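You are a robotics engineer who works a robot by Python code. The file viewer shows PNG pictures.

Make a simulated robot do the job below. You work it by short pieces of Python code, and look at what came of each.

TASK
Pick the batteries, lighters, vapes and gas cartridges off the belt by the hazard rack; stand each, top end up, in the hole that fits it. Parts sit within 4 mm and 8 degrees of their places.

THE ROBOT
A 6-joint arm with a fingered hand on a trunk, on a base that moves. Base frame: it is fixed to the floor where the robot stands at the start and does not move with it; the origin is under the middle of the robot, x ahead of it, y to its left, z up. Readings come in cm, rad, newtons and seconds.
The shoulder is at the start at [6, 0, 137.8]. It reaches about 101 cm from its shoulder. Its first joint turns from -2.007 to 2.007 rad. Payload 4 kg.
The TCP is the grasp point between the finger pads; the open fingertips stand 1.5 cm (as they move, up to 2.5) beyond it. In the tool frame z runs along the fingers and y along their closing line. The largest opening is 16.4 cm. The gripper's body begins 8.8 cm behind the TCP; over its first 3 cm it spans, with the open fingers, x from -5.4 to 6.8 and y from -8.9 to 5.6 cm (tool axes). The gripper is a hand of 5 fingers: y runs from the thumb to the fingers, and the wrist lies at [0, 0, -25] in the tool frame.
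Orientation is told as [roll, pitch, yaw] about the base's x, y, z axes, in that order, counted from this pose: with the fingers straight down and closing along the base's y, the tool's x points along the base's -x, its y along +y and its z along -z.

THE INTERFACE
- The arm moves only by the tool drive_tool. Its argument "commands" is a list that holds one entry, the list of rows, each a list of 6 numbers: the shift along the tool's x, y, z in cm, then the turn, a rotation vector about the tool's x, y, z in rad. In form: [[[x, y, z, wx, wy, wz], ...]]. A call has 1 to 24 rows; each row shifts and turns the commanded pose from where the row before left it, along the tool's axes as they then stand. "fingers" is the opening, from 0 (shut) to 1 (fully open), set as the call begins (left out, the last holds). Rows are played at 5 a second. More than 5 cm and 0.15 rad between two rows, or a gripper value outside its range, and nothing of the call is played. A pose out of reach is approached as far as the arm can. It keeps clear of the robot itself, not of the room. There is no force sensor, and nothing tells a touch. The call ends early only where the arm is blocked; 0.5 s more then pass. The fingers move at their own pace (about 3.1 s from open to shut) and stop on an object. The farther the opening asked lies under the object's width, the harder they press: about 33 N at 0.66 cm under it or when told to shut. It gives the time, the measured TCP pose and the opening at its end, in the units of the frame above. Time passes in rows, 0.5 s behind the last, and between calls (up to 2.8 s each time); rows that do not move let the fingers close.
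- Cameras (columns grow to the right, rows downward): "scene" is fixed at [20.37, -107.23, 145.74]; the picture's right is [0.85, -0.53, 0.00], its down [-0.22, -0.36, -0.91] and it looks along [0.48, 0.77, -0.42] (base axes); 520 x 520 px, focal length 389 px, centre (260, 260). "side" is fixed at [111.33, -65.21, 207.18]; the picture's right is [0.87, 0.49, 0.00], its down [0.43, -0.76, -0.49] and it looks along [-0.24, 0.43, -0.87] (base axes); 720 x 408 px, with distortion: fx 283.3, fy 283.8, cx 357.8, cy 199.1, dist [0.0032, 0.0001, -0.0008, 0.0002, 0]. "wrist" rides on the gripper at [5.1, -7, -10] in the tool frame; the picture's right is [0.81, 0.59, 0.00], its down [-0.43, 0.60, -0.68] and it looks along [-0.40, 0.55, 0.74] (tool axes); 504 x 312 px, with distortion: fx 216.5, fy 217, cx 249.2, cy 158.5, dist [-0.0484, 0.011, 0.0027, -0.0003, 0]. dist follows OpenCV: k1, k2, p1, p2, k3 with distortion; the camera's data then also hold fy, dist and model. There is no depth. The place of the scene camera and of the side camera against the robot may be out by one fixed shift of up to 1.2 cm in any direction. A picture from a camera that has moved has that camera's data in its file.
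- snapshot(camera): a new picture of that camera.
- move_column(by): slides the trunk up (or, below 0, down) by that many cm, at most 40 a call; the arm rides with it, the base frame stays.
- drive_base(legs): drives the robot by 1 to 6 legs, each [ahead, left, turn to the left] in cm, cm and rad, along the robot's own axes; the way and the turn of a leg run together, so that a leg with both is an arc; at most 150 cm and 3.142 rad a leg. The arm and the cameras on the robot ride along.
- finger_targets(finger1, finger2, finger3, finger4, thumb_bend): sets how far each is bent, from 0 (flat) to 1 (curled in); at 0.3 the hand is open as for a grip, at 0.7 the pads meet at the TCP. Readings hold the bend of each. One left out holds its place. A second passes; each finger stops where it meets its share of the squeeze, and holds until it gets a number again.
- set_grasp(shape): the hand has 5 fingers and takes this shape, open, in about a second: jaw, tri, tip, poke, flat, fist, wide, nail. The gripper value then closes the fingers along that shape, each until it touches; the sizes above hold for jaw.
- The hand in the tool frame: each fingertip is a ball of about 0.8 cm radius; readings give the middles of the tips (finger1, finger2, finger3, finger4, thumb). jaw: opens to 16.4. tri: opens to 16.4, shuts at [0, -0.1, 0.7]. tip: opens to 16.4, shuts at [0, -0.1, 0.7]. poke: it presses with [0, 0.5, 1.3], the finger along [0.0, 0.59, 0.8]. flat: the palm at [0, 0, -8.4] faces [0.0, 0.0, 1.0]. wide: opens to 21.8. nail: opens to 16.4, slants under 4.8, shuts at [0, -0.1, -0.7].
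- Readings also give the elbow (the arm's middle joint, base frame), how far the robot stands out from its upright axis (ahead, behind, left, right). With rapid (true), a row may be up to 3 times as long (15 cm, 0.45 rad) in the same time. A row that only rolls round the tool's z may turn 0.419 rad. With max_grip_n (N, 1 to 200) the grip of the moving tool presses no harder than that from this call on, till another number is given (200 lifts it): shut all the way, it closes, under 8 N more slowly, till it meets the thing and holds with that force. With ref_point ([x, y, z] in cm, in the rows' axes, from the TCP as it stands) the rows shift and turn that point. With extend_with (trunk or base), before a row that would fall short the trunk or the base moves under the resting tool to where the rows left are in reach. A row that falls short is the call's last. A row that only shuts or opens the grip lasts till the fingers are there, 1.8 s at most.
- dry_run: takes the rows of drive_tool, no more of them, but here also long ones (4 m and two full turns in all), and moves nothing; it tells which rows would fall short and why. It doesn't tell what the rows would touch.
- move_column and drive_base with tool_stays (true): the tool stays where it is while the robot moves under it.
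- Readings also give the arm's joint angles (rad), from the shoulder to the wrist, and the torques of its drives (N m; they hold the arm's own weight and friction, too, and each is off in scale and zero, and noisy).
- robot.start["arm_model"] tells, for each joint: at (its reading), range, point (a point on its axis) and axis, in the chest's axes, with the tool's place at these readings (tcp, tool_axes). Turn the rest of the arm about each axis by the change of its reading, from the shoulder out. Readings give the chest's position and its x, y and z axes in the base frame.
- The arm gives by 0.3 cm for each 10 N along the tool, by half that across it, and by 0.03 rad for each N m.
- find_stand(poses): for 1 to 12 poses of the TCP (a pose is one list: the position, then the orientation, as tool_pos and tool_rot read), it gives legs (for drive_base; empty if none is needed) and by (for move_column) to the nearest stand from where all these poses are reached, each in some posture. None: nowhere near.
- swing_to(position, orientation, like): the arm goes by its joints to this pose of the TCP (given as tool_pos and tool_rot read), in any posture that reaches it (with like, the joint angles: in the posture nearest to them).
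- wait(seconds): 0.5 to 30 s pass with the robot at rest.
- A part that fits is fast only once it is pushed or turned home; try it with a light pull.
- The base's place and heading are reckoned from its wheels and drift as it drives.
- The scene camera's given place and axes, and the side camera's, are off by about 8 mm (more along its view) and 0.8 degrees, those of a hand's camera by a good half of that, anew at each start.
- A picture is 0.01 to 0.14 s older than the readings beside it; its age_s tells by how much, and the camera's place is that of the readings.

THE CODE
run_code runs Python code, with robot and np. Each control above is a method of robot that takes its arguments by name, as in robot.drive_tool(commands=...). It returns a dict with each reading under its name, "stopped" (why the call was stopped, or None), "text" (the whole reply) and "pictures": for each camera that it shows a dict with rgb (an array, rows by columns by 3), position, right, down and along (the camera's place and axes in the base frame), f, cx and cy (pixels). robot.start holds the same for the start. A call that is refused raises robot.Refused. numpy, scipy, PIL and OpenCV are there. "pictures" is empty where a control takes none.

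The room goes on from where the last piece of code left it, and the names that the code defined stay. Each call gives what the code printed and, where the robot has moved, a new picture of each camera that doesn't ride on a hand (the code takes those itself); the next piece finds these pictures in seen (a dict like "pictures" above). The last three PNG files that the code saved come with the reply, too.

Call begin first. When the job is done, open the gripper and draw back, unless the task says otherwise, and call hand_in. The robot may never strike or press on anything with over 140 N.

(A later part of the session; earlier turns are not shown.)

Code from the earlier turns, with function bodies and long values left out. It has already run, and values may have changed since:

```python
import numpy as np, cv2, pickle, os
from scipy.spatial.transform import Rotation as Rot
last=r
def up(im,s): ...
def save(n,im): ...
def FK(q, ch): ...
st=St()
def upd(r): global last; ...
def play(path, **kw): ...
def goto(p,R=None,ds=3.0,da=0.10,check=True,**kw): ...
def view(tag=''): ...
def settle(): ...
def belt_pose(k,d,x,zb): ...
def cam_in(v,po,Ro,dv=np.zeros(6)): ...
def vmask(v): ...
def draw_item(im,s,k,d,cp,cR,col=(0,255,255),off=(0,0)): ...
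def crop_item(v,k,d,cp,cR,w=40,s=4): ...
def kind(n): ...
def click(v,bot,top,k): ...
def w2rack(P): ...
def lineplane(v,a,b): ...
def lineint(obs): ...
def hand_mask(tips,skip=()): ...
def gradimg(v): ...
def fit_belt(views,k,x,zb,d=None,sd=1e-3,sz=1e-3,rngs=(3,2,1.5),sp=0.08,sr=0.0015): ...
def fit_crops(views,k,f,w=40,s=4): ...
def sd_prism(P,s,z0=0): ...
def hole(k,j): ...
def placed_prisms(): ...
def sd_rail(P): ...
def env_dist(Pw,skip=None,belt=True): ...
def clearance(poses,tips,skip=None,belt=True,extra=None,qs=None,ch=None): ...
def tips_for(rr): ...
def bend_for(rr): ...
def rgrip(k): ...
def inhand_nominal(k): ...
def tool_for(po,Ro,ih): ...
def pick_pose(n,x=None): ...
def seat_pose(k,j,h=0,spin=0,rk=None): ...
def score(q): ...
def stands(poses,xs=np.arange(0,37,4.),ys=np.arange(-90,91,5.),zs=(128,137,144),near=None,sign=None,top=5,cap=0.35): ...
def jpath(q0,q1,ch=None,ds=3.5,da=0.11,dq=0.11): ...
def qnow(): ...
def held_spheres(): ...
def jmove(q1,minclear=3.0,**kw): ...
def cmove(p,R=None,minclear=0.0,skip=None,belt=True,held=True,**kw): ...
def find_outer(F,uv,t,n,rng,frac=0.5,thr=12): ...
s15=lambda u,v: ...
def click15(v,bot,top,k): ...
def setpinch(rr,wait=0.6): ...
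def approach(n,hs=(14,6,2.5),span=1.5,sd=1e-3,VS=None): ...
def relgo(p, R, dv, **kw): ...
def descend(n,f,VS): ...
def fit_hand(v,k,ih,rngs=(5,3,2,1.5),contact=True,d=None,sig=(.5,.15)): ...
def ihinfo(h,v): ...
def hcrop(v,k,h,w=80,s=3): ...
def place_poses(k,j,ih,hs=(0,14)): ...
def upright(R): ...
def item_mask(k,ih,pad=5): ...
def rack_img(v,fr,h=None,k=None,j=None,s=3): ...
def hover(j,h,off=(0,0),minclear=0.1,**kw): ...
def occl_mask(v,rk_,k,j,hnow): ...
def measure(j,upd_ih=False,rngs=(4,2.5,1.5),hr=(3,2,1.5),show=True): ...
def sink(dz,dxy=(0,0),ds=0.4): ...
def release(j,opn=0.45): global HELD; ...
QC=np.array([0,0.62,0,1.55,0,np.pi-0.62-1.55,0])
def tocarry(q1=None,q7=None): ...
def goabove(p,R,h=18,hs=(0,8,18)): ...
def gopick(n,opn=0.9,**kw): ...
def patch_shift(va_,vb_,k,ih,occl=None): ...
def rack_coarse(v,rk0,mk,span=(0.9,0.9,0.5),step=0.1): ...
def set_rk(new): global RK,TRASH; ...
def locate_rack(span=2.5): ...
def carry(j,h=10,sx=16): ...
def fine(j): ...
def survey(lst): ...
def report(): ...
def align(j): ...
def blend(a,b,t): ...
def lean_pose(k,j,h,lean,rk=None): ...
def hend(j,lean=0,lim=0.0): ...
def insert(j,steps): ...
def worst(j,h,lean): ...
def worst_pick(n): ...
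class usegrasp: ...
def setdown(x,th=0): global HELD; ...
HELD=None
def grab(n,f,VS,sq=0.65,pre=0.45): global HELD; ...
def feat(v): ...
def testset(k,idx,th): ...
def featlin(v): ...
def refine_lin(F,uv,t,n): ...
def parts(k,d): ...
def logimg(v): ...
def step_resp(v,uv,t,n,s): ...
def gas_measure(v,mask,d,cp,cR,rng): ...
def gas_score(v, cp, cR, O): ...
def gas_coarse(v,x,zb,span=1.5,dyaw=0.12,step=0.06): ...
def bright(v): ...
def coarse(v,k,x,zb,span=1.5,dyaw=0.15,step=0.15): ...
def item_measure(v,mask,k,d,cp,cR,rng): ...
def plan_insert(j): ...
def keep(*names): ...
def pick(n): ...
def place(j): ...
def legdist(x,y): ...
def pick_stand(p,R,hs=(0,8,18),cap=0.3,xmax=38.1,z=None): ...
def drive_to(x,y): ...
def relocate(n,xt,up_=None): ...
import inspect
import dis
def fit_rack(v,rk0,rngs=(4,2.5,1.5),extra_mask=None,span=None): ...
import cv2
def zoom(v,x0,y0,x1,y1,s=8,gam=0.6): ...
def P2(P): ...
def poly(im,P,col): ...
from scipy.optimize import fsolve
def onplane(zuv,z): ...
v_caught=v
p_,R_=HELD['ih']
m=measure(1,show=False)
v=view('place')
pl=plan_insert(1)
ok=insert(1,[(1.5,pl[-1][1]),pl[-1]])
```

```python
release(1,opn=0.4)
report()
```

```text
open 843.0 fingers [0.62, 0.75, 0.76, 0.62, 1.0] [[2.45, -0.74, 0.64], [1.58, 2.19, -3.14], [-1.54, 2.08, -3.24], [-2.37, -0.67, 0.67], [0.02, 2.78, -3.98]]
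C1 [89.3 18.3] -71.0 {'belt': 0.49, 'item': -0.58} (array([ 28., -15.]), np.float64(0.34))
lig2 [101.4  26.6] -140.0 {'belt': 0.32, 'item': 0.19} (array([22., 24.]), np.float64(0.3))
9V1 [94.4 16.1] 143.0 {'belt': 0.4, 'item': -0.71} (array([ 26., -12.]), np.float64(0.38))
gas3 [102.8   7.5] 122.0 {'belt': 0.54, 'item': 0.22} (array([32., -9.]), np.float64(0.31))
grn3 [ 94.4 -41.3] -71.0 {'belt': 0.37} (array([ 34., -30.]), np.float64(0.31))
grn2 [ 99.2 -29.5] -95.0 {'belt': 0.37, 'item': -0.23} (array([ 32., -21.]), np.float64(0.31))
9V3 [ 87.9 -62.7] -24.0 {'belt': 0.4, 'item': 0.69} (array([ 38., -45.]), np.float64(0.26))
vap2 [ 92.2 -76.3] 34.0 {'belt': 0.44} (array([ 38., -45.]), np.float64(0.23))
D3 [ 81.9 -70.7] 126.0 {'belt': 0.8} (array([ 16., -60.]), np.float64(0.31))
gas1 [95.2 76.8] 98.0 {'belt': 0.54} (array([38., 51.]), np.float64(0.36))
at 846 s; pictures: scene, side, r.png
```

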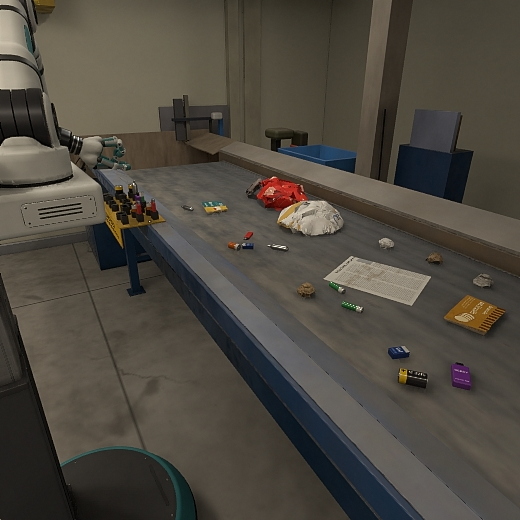

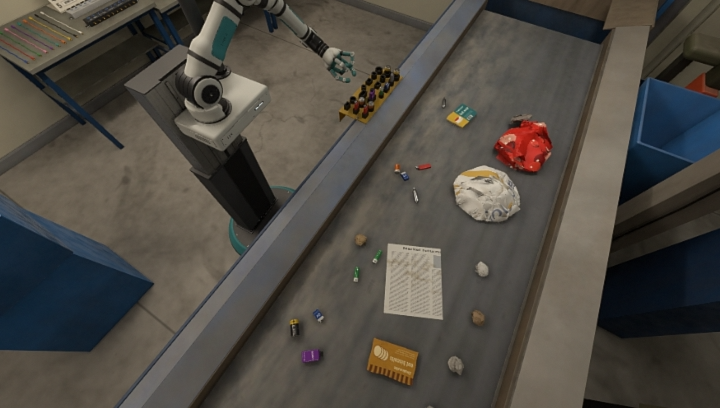

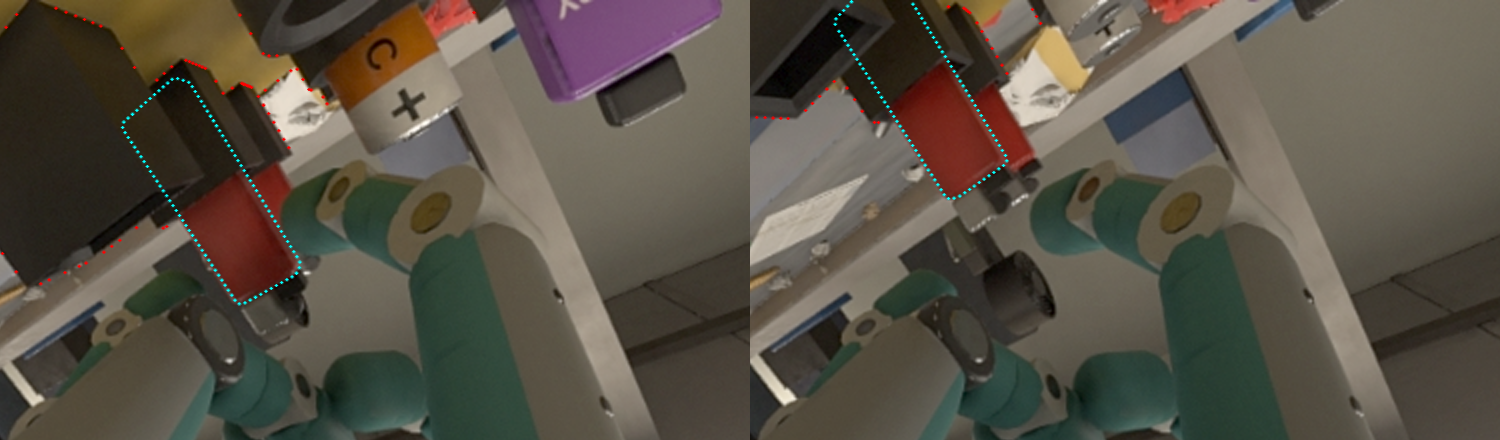

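```python
pick('9V3')
```

```text
9V3 {'rail': 17.0, 'plate': 88.11, 'belt': 0.42, 'trash': 28.37, 'item': 0.69}
 stand [ 38.   -45.   137.75   0.  ] 0.26 [0.39  1.492 0.    1.032 0.013 1.141 0.015]
 h 14 x [ 88.67 -62.66] -23.5 zb 82.99 d [1.258 0.83  4.39 ] med 0.16 [30] dv [0.    0.    0.004]
 h 6 x [ 88.609 -62.662] -23.5 zb 82.95 d [1.258 0.83  4.39 ] med 0.17 [30, 45] dv [ 0.034 -0.003  0.005]
 h 2.5 x [ 88.607 -62.63 ] -23.5 zb 83.03 d [1.258 0.83  4.39 ] med 0.15 [30, 44, 59] dv [ 0.023 -0.023 -0.034]
  {'belt': [(0, 3, 0.4), (3, 3, 0.4)], 'item': [(2, 1, 0.93), (2, 1, 1.36)]}
  err [ 0.   -0.15 -0.66] x -0.14 zb 83.0
  err [ 0.03 -0.09  0.19] x -0.08 zb 83.03
  err [-0.11  0.06 -0.04] x 0.01 zb 83.04
  shut 0.63 [0.64, 0.75, 0.76, 0.64, 1.0] [ 1.85 -0.59  0.69] [-1.92 -0.33  0.7 ]
  tilt 30.3 side 1.5 spin -0.6 pinch in item [-0.05  0.23  3.64] bottom [-0.08 -3.49  2.73] med 0.11 n 54
  tilt 30.7 side 1.5 spin -1.0 pinch in item [-0.04  0.21  3.58] bottom [-0.04 -3.43  2.67] med 0.18 n 55 [ 1.95 -0.59  0.62] [-1.92 -0.33  0.7 ]
at 876 s; pictures: scene, side, c.png, w.png, g.png
```

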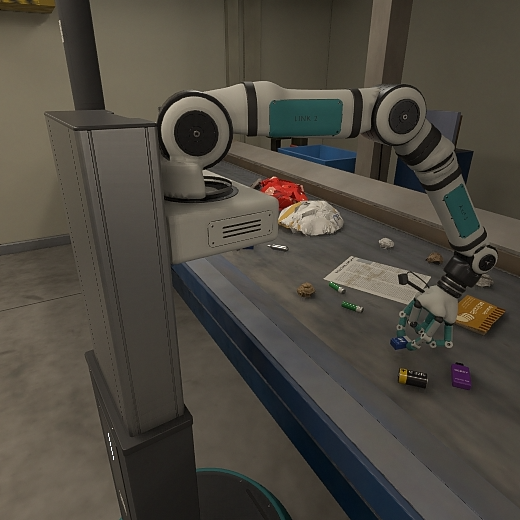

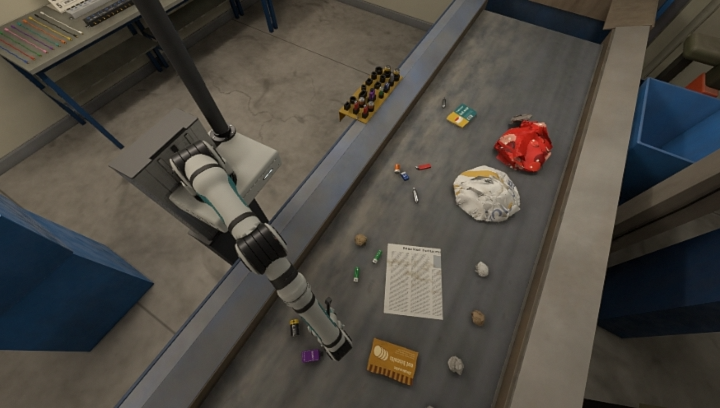

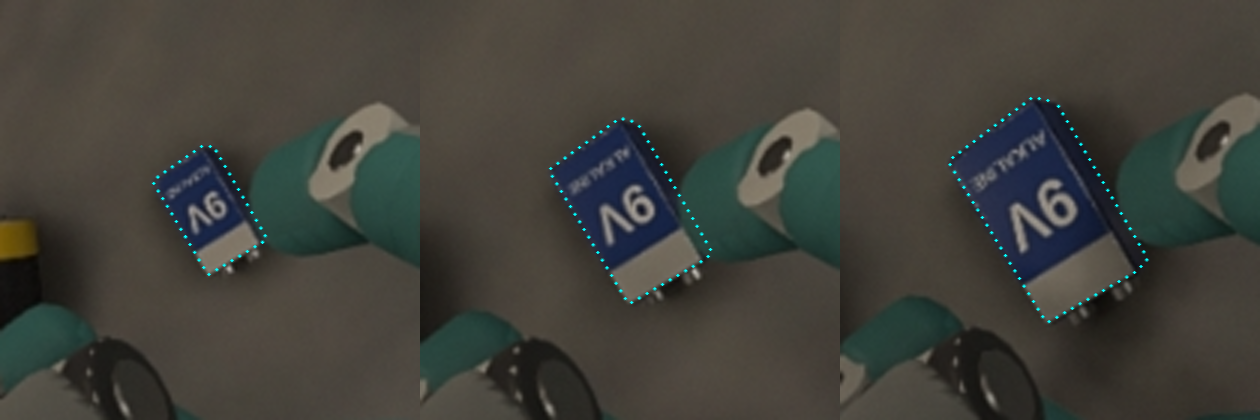

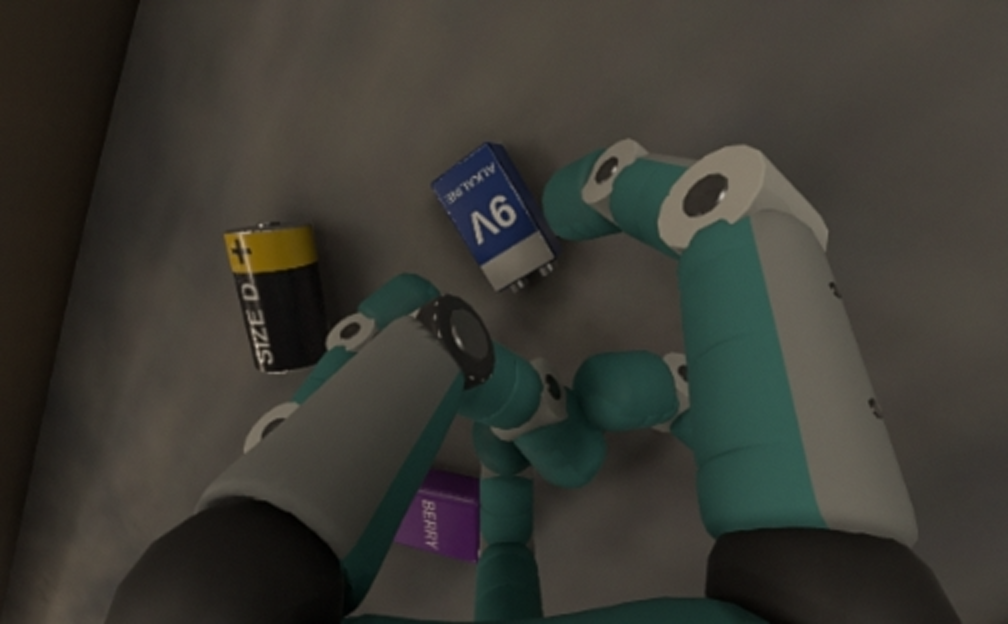

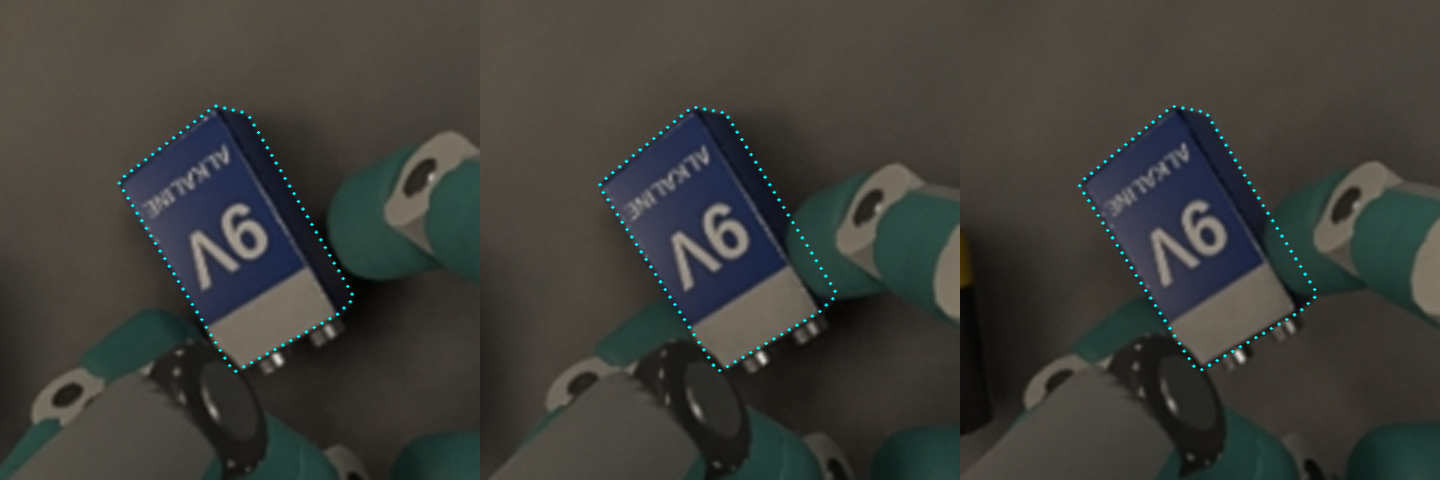

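```python
ok=place(1);print(ok)
```

```text
rack at [ 0.577  0.073 -0.051  0.001 -0.001 -0.005] n 554 inl 0.97 sc 5.0
 carry {'rail': 13.8, 'plate': 13.07, 'belt': 93.0, 'sleeve': 10.93, 'placed': 7.77, 'trash': 46.88, 'item': 45.88} [-1.293  0.864  0.     1.625 -1.361  1.04   2.414]
  tilt 32.8 side 1.5 spin -1.5 pinch in item [-0.    0.22  3.58] bottom [-0.07 -3.35  2.79] med 0.08 n 55 sd [0.022 0.028 0.046 0.023 0.011] (0.77, 0, 0)
  e0 [0.07 0.06 5.02] slip [ 0.08 -0.03 -0.01] lean [-1.4  0.1] spin 0.4 | rack n 208 inl 0.97 sc 4.9 y [-0.09  0.12  0.05] | tilt 33.0 side 1.7 spin -1.7 pinch in item [-0.    0.22  3.59] bottom [-0.08 -3.35  2.8 ] med 0.11 n 50
  e0 [-0.06  0.21  3.05] slip [ 0.05 -0.03 -0.01] lean [-0.5  0.6] spin 0.7 | rack n 195 inl 0.95 sc 4.9 y [ 0.12 -0.18 -0.03] | tilt 32.8 side 1.9 spin -2.1 pinch in item [-0.01  0.23  3.59] bottom [-0.09 -3.35  2.8 ] med 0.15 n 52
  e0 [-0.09 -0.08  3.12] slip [ 0.02 -0.02 -0.01] lean [-0.6  1.1] spin 1.0 | rack n 193 inl 0.96 sc 4.9 y [-0.08  0.16 -0.01] | tilt 32.9 side 2.3 spin -2.5 pinch in item [-0.04  0.19  3.6 ] bottom [-0.09 -3.38  2.77] med 0.27 n 54
  insert plan [(np.float64(0.25), 0), (np.float64(0.25), 2), (np.float64(0.25), 4), (np.float64(0.25), 5.5)] (0.35, 0) [(0, 2, 0.23), (0, 2, 0.43), (3, 3, 0.49), (0, 3, 0.59)]
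  e0 [ 0.09 -0.02  1.86] slip [-0.12 -0.03 -0.02] lean [1.6 0.1] spin 1.6 | rack n 197 inl 0.95 sc 4.9 y [ 0.   -0.07  0.06] | tilt 30.6 side 1.8 spin -2.9 pinch in item [-0.01  0.16  3.59] bottom [-0.1  -3.46  2.66] med 0.23 n 27
  h 1.73 0 patch (0.91, 0, 0) tq -24.18 1.29
  e0 [-0.13  0.08  0.38] slip [ 0.04 -0.09 -0.02] lean [-0.1  0.2] spin 0.1 | rack n 140 inl 0.94 sc 4.9 y [ 0.14 -0.08 -0.05] | tilt 32.2 side 2.0 spin -1.5 pinch in item [-0.01  0.22  3.57] bottom [-0.15 -3.37  2.8 ] med 0.11 n 11
  h 0.35 0 patch (0.98, 0, 0) tq -24.38 1.2
True
at 904 s; pictures: scene, side, g.png, a.png, i.png
```

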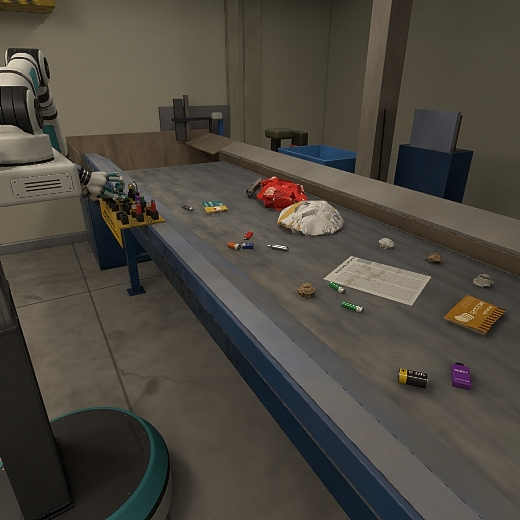

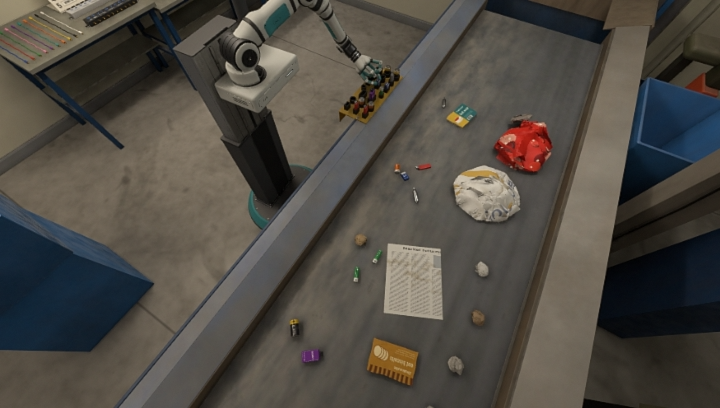

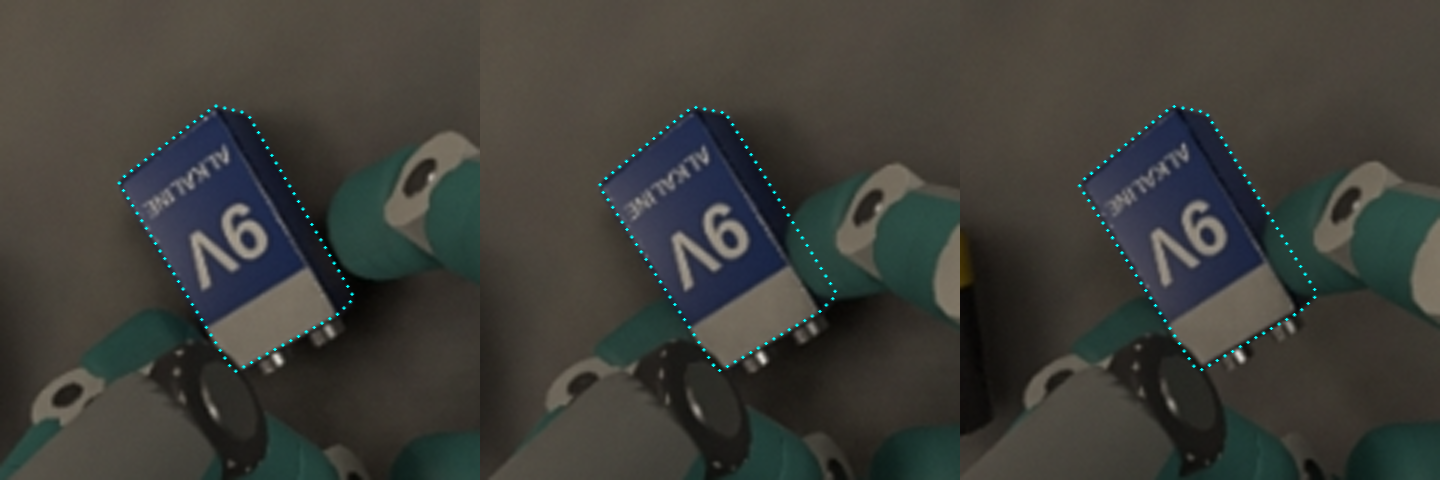

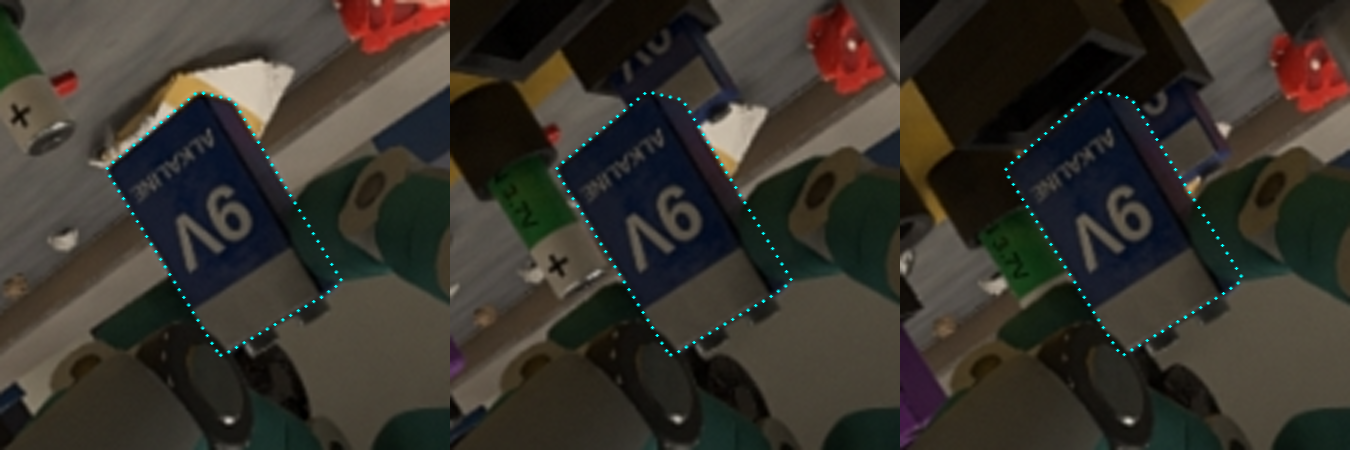

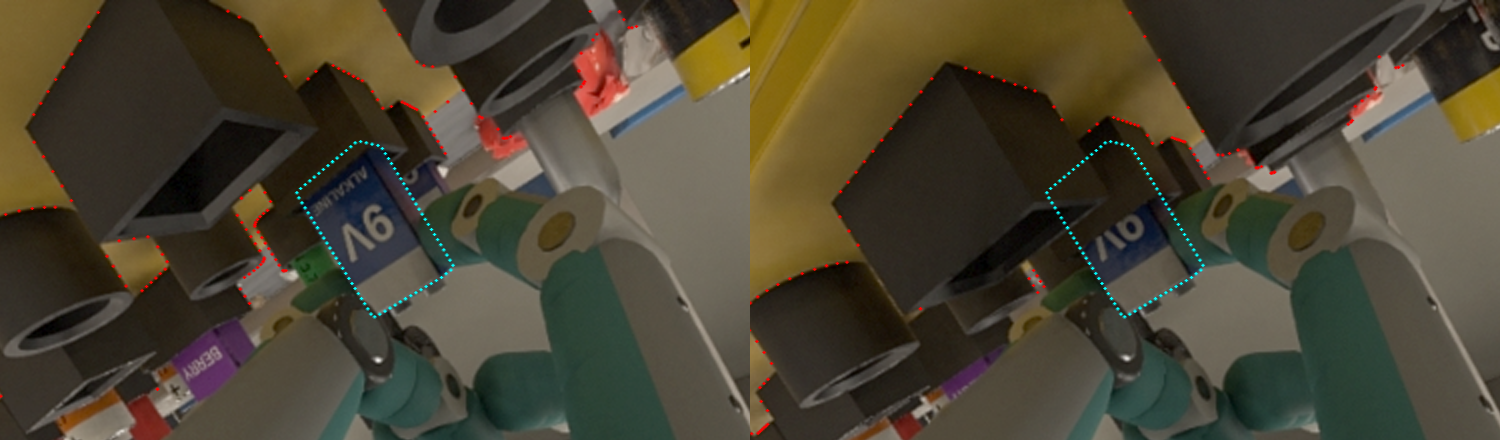

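```python
release(1,opn=0.3)
pick('grn3');keep('r.png','c.png','g.png')
```

```text
open 905.5 fingers [0.62, 0.75, 0.76, 0.62, 1.0] [[2.33, -0.79, 0.63], [1.58, 2.19, -3.14], [-1.54, 2.08, -3.24], [-2.33, -0.83, 0.74], [0.02, 2.78, -3.98]]
grn3 {'rail': 18.53, 'plate': 75.07, 'belt': 0.39, 'trash': 13.72, 'item': 7.55}
 stand [ 38.   -24.   137.73   0.  ] 0.36 [0.513 1.514 0.    0.963 0.367 1.07  0.491]
 h 14 x [ 94.905 -41.481] -71.1 zb 82.98 d [0.907 0.907 6.205] med 0.2 [38] dv [ 0.    -0.     0.005]
 h 6 x [ 94.872 -41.441] -71.2 zb 82.97 d [0.907 0.907 6.205] med 0.17 [38, 58] dv [ 0.019 -0.023 -0.003]
 h 2.5 x [ 94.961 -41.414] -71.1 zb 82.99 d [0.907 0.907 6.205] med 0.13 [37, 58, 75] dv [-0.132 -0.048  0.026]
  {'belt': [(0, 3, 0.37), (3, 3, 0.37)]}
  err [ 0.05  0.01 -0.75] x 0.05 zb 83.02
  err [-0.06  0.04 -0.05] x -0.05 zb 83.02
  shut 0.55 [0.66, 0.75, 0.76, 0.66, 1.0] [ 1.34 -0.36  0.65] [-1.58 -0.41  0.7 ]
  tilt 30.8 side 1.5 spin 0.1 pinch in item [-0.16  0.02  5.24] bottom [-0.1  -4.88  3.38] med 0.16 n 65
  tilt 34.9 side 6.3 spin -0.1 pinch in item [-0.09  0.02  5.17] bottom [-0.53 -4.53  3.72] med 0.11 n 65 [ 1.38 -0.43  0.82] [-1.48 -0.2   0.72]
at 937 s; pictures: scene, side, r.png, c.png, g.png
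```

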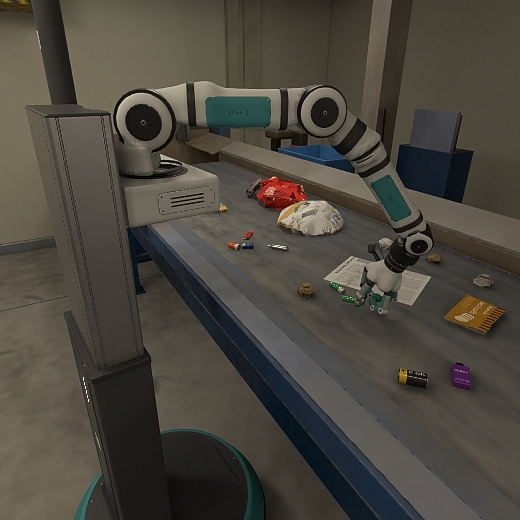

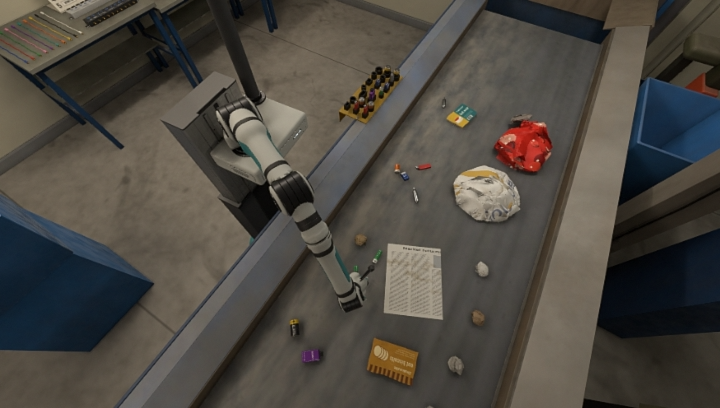

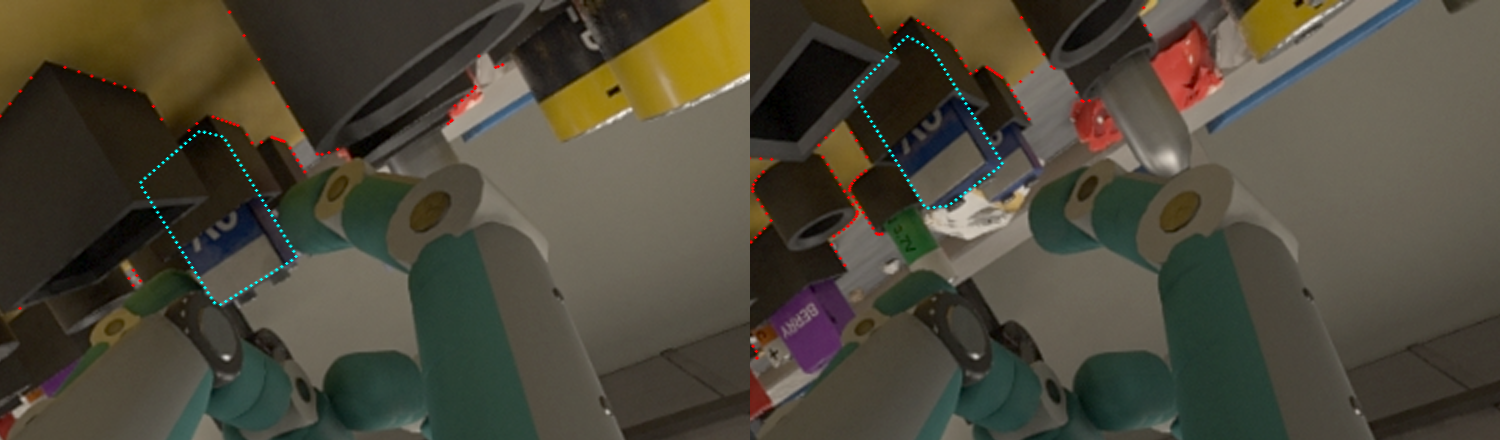

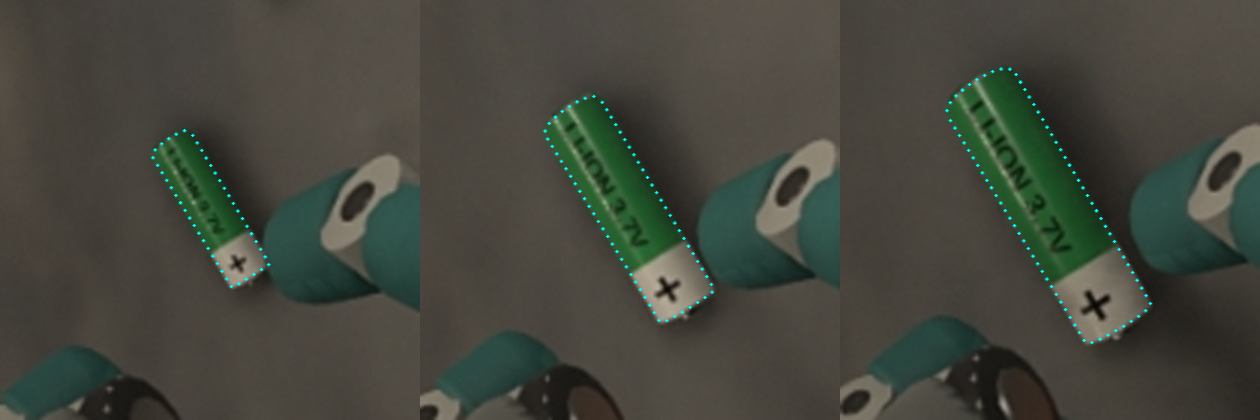

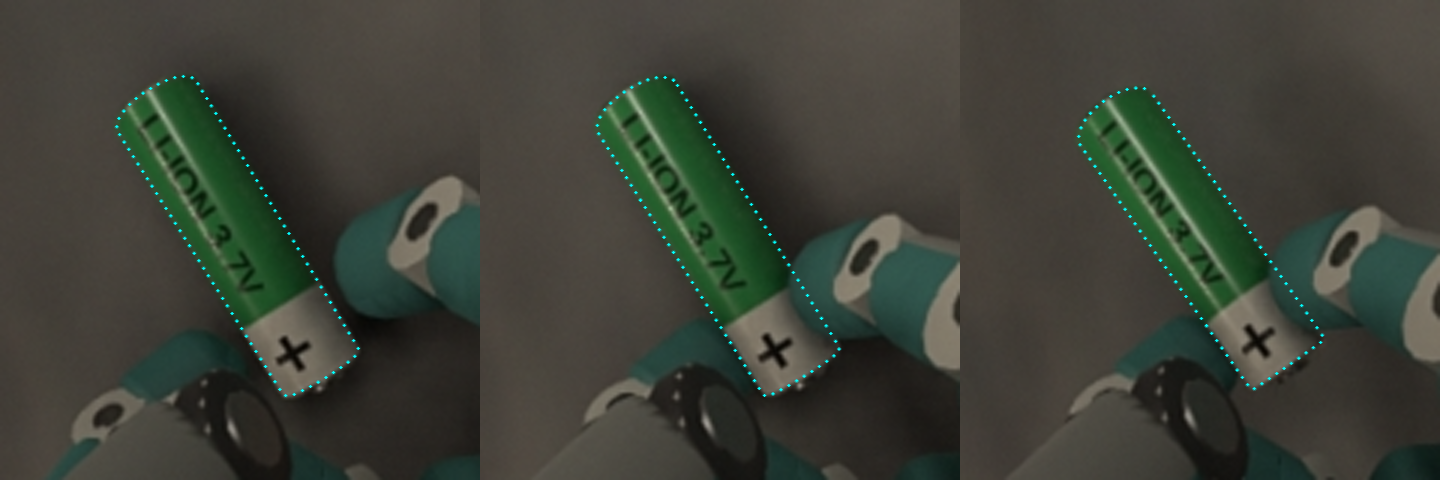

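```python
robot.wait(seconds=1.5)
v=view('hover');h=fit_hand(v,'grn',HELD['ih']);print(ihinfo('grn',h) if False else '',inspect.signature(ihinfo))
try: print(ihinfo(h,'grn'))
except Exception as e: print(e)
print(plan_insert(1), worst(1,0.35,0))
```

```text
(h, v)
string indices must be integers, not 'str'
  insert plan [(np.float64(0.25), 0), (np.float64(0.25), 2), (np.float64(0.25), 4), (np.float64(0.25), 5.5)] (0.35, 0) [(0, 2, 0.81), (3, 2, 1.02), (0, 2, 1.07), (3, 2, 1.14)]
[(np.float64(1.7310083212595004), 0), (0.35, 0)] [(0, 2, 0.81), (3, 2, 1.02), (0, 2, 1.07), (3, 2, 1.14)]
at 938 s; pictures: scene, side
```

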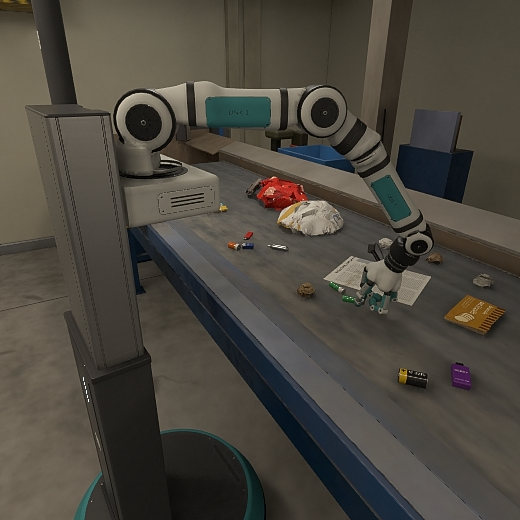

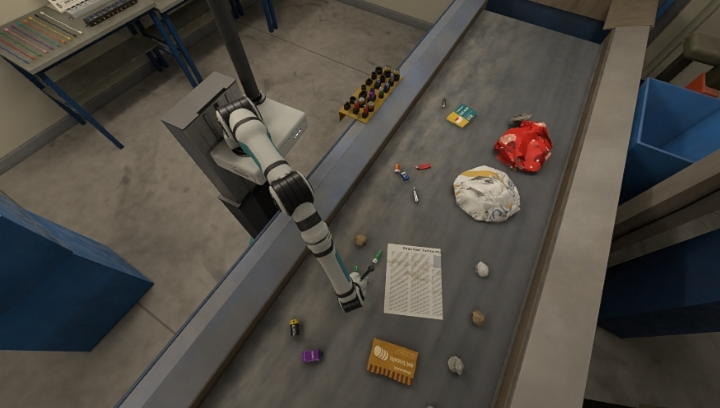

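```python
s=ihinfo(h,v);print(s)
print(patch_shift(HELD['v'],v,'grn',HELD['ih'],None) if False else '')
R0=HELD['ih'][1];R1=h['ih'][1]
dang=np.degrees(np.arccos(np.clip(R0[:,2]@R1[:,2],-1,1)));print(dang)
if dang<3:
    ok=place(1);print(ok)
```

```text
tilt 34.9 side 6.4 spin -0.1 pinch in item [-0.09  0.01  5.17] bottom [-0.54 -4.53  3.72] med 0.12 n 65 sd [0.034 0.031 0.074 0.019 0.009]

0.10429653596177085
joints differ [ 0.532  0.56   0.     1.627 -0.072  1.031  0.719] [ 0.139  0.62   0.     1.55   0.     0.972 -2.012]
Traceback (most recent call last):
  File "code99", line 6, in <module>
    ok=place(1);print(ok)
Refused: row 1 steps farther than a row can; nothing moved
at 947 s; pictures: scene, side
```

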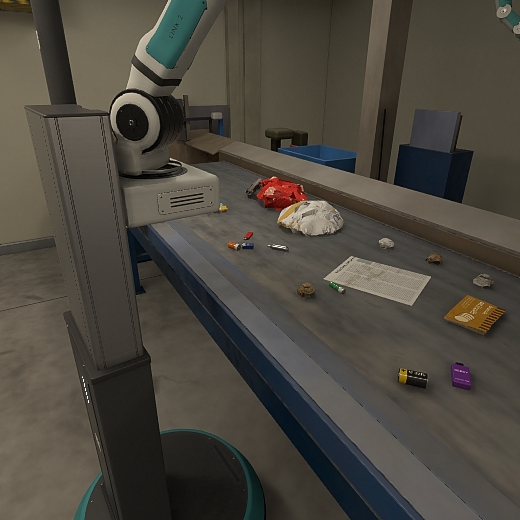

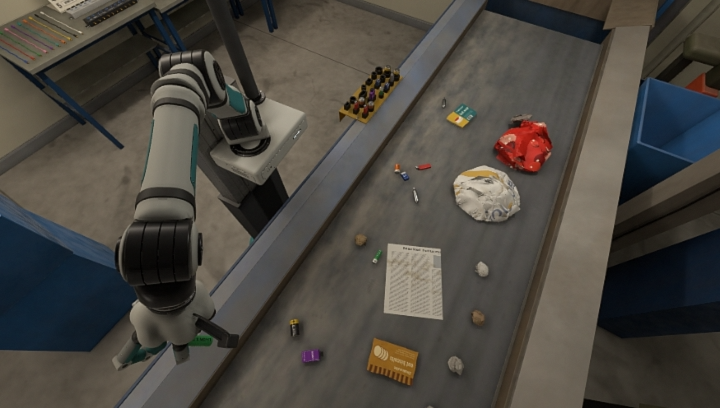

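```python
print(last['text']);print(st.p,st.R,st.q,st.ch, st.__dict__.keys())
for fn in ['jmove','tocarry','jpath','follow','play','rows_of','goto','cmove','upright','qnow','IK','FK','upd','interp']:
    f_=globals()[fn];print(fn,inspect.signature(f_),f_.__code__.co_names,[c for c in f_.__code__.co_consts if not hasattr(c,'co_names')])
v=view('hover');save('w.png',up(v['rgb'],2) if False else cv2.resize(v['rgb'],None,fx=2,fy=2))
```

```text
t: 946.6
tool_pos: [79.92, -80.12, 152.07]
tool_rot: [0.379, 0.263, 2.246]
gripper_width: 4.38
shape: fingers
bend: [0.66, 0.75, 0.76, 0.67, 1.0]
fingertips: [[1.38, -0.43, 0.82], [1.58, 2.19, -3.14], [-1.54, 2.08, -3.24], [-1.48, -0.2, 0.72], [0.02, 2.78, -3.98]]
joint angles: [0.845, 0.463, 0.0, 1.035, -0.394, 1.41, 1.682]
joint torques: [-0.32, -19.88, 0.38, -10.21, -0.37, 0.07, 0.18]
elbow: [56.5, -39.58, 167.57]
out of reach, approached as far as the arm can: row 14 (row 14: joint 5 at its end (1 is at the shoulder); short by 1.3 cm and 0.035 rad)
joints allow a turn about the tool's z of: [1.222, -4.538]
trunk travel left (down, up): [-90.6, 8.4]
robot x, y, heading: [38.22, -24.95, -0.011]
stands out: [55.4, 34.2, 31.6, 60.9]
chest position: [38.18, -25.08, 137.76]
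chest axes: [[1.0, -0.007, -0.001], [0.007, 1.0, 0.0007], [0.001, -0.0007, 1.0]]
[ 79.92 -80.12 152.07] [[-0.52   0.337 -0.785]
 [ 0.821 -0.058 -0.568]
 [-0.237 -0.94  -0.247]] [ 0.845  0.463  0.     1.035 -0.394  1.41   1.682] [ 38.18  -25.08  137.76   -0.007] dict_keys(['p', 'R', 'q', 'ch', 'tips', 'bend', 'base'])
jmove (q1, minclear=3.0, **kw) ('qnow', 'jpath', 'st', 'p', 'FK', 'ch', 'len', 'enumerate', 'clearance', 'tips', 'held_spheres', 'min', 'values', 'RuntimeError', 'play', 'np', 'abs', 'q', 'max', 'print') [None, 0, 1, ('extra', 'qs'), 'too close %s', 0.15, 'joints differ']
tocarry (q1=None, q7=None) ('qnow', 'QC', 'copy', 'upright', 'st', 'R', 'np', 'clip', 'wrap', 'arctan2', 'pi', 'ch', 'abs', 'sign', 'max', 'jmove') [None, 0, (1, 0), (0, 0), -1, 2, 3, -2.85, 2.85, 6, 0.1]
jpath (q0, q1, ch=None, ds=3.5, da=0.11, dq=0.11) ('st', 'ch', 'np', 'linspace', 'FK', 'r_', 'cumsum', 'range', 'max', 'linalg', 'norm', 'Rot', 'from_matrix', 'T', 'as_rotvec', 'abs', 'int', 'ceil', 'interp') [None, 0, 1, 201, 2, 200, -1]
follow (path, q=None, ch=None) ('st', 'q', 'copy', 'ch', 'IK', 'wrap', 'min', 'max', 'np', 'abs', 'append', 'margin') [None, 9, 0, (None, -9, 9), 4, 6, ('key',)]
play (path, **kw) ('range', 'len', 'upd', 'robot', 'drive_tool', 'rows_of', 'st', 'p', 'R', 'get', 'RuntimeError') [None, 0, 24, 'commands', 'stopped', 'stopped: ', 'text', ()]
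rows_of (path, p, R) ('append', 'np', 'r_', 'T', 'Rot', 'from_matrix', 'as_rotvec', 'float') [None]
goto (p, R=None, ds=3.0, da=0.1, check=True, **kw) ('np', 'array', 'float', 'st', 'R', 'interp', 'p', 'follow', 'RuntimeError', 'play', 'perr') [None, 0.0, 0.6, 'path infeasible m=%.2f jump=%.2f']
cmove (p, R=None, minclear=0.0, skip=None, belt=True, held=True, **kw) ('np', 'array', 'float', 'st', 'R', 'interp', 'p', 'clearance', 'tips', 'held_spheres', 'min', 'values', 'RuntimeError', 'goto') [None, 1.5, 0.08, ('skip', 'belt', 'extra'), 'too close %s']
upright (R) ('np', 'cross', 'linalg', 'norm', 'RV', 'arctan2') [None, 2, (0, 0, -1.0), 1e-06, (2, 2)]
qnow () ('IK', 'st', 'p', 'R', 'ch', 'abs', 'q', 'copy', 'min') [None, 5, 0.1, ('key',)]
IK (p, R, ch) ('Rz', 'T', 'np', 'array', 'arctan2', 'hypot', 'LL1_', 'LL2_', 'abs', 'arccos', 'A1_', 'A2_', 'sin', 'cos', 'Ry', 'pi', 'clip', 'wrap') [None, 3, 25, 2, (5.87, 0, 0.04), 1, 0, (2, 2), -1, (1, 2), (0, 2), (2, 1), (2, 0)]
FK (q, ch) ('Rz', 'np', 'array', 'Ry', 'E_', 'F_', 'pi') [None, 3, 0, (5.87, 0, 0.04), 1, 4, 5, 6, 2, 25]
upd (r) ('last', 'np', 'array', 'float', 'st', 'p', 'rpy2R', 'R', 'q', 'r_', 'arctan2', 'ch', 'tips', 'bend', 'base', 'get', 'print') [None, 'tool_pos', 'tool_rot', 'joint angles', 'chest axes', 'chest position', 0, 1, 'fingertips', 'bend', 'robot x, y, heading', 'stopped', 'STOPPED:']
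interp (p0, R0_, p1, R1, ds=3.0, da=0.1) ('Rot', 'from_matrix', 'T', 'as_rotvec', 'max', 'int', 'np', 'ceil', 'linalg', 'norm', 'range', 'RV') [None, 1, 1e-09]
at 947 s; pictures: w.png
```

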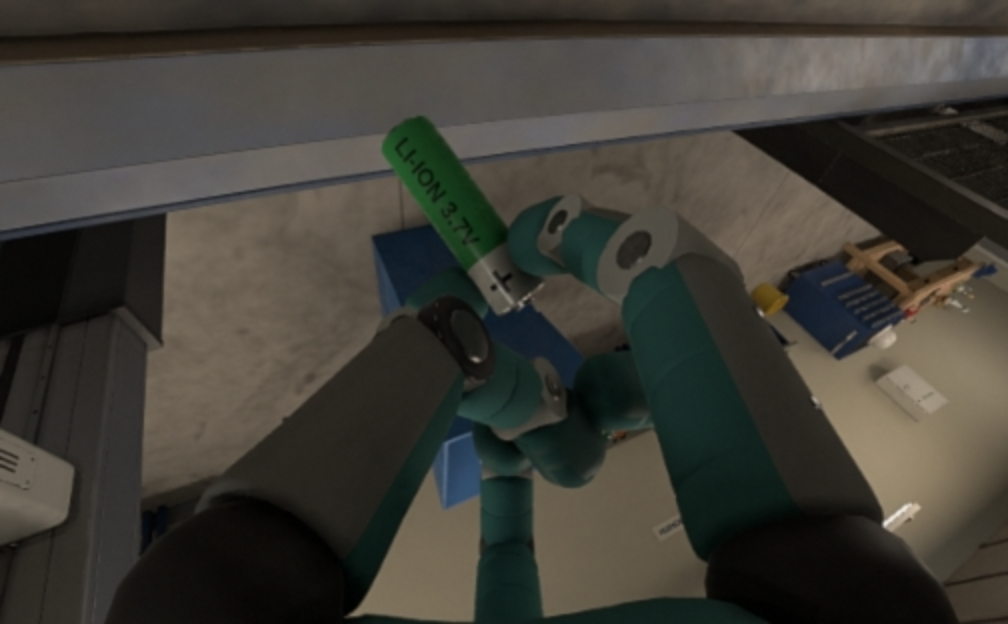

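```python
def _globs(code):
    out={i.argval for i in dis.get_instructions(code) if i.opname in('LOAD_GLOBAL','LOAD_NAME')}
    for c in code.co_consts:
        if hasattr(c,'co_names'): out|=_globs(c)
    return out
USED={}
for _k,_f in list(globals().items()):
    if getattr(_f,'__code__',None) is not None and _f.__globals__ is globals():
        for _g in _globs(_f.__code__): USED.setdefault(_g,set()).add(_k)
import builtins
_data=sorted(g for g in USED if g in globals() and not callable(globals()[g]) and not inspect.ismodule(globals()[g]))
print(_data)
for _n in 'R0 R1 a b ht hh cp cR ps Rs im m v p_ R_ pl ok s h fr span fn f f_ z u dang zoom P2 poly onplane aa bb e k'.split():
    if _n in USED: print(_n,USED[_n])
R0=np.diag([-1.,1,-1])
upd(last)
_p,_R=FK(st.q,st.ch)[:2]
print(st.p,_p,np.degrees(np.linalg.norm(Rot.from_matrix(st.R.T@_R).as_rotvec())))
print(st.R)
```

```text
['A1_', 'A2_', 'AM', 'CAM_R', 'CAM_R0', 'CAM_p', 'CAM_p0', 'CE', 'CR', 'DIM', 'E_', 'FANG', 'F_', 'G', 'GAM', 'GASMODE', 'GR', 'GS', 'HELD', 'IT', 'JI', 'LIM', 'LL1_', 'LL2_', 'MASKW', 'PINY', 'PIXD', 'PLACED', 'PRE', 'QC', 'R0', 'RAIL', 'RK', 'RKIND', 'RN', 'ROUND', 'ROW', 'SQ', 'TOTL', 'TRASH', 'UP', 'VIEWS', 'WI', 'ZB', 'cR', 'cp', 'cs', 'ct', 'last', 'robot', 'st', 'ws']
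R0 {'rpy2R', 'R2rpy'}
cp {'P2'}
cR {'P2'}
P2 {'onplane', 'poly'}
[ 79.92 -80.12 152.07] [ 79.646 -80.192 152.071] 0.09051390945870179
[[ 0.604 -0.785 -0.138]
 [-0.754 -0.506 -0.42 ]
 [ 0.26   0.357 -0.897]]
at 947 s; pictures: none, as the robot has not moved
```

```python
import copy
_CONST={n:copy.deepcopy(globals()[n]) for n in ['A1_','A2_','AM','CAM_R','CAM_R0','CAM_p','CAM_p0','CE','CR','E_','FANG','F_','LIM','LL1_','LL2_','PINY','QC','R0','UP','cs','ct','ws']}
_play0=play
def play(path,**kw):
    for n,val in _CONST.items():
        assert repr(globals()[n])==repr(val),'global %s clobbered'%n
    p_f,R_f=FK(st.q,st.ch)[:2]
    assert np.linalg.norm(p_f-st.p)<2.5 and np.linalg.norm(Rot.from_matrix(st.R.T@R_f).as_rotvec())<0.08,'state mismatch'
    return _play0(path,**kw)
print(HELD['ih'],QC,qnow(),st.q)
_h=fit_hand(v,'grn',HELD['ih']);print(ihinfo(_h,v))
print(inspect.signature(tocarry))
_q=QC.copy();_q[0]=0.845;_q[6]=1.682
_path=jpath(qnow(),_q)
print([np.round(x[0],0) for x in (_path[0] if isinstance(_path,tuple) else _path)])
```

```text
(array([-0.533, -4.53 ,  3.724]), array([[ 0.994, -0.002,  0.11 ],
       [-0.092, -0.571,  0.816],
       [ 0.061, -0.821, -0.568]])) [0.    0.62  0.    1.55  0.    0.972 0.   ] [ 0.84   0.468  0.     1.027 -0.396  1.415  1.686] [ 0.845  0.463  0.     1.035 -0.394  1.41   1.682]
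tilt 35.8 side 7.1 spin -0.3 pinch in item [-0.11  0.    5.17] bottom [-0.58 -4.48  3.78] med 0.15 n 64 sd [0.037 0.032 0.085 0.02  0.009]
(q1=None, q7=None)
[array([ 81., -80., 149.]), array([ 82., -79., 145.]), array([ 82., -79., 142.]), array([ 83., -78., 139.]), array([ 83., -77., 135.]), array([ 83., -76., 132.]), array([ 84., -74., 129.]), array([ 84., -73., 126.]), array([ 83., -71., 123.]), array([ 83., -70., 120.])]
at 947 s; pictures: none, as the robot has not moved
```

```python
_q=QC.copy();_q[0]=0.3;_q[6]=1.682
jmove(_q);print(st.p,st.q)
```

```text
[101.05 -43.17 119.63] [ 0.302  0.623  0.     1.541 -0.003  0.972  1.686]
at 951 s; pictures: scene, side
```

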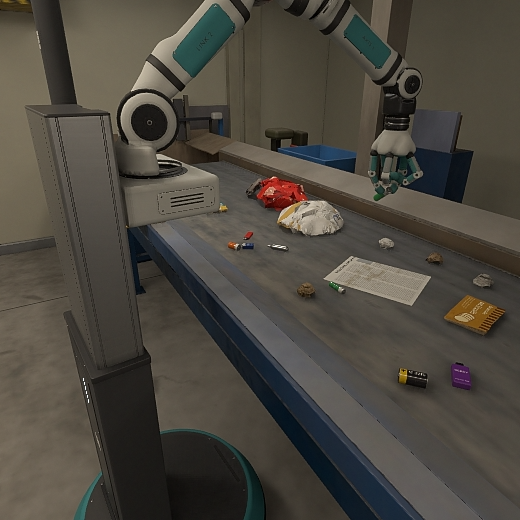

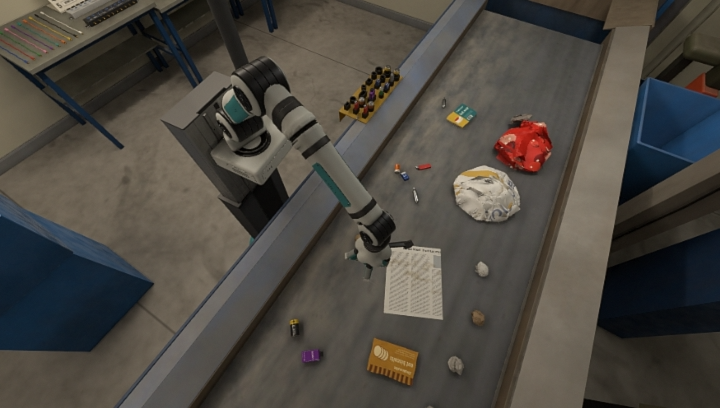

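```python
ok=place(1);print(ok)
```

```text
rack at [ 0.17  -0.357  0.044 -0.    -0.    -0.006] n 450 inl 0.95 sc 5.0
 carry {'rail': 13.98, 'plate': 13.25, 'belt': 93.0, 'sleeve': 10.95, 'placed': 7.07, 'trash': 49.14, 'item': 48.19} [-1.285  0.775  0.     1.695 -1.353  0.948  2.447]
  tilt 37.1 side 8.1 spin -0.4 pinch in item [-0.14  0.01  5.15] bottom [-0.61 -4.42  3.82] med 0.16 n 63 sd [0.029 0.028 0.065 0.017 0.008] (0.36, 1, 0)
  e0 [ 0.15 -0.13  4.82] slip [-0.04  0.04  0.02] lean [ 0.7 -0.3] spin 0.1 | rack n 210 inl 0.99 sc 4.5 y [-0.01  0.03 -0.03] | tilt 36.6 side 7.5 spin -0.4 pinch in item [-0.12  0.01  5.14] bottom [-0.57 -4.44  3.78] med 0.19 n 63
  e0 [ 0.04 -0.05  3.17] slip [-0.01  0.02  0.02] lean [-0.1 -0.3] spin 0.1 | rack n 182 inl 0.98 sc 4.4 y [ 0.08 -0.03  0.01] | tilt 36.8 side 7.6 spin -0.4 pinch in item [-0.12  0.01  5.13] bottom [-0.58 -4.42  3.79] med 0.21 n 62
  insert plan [(np.float64(0.25), 0), (np.float64(0.25), 2), (np.float64(0.25), 4), (np.float64(0.25), 5.5)] (0.35, 0) [(0, 2, 0.92), (3, 2, 0.95), (3, 2, 1.07), (0, 2, 1.17)]
  e0 [-0.03  0.1   1.65] slip [-0.37  0.12  0.04] lean [ 3.8 -1.3] spin 0.0 | rack n 168 inl 0.98 sc 4.8 y [-0.11 -0.01  0.02] | tilt 32.9 side 6.6 spin 0.1 pinch in item [-0.13  0.    5.12] bottom [-0.48 -4.63  3.49] med 0.18 n 34
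  h 1.73 0 patch (0.94, 0, 0) tq -23.64 1.19
  e0 [-0.07 -0.09  0.47] slip [-0.07  0.19  0.12] lean [ 1.  -2.4] spin -0.5 | rack n 167 inl 0.92 sc 4.8 y [ 0.05 -0.05  0.09] | tilt 36.2 side 5.7 spin -0.3 pinch in item [-0.13  0.    5.04] bottom [-0.4  -4.4   3.69] med 0.35 n 26
  h 0.35 0 patch (0.88, 1, 0) tq -23.09 1.22
True
at 971 s; pictures: scene, side, g.png, a.png, i.png
```

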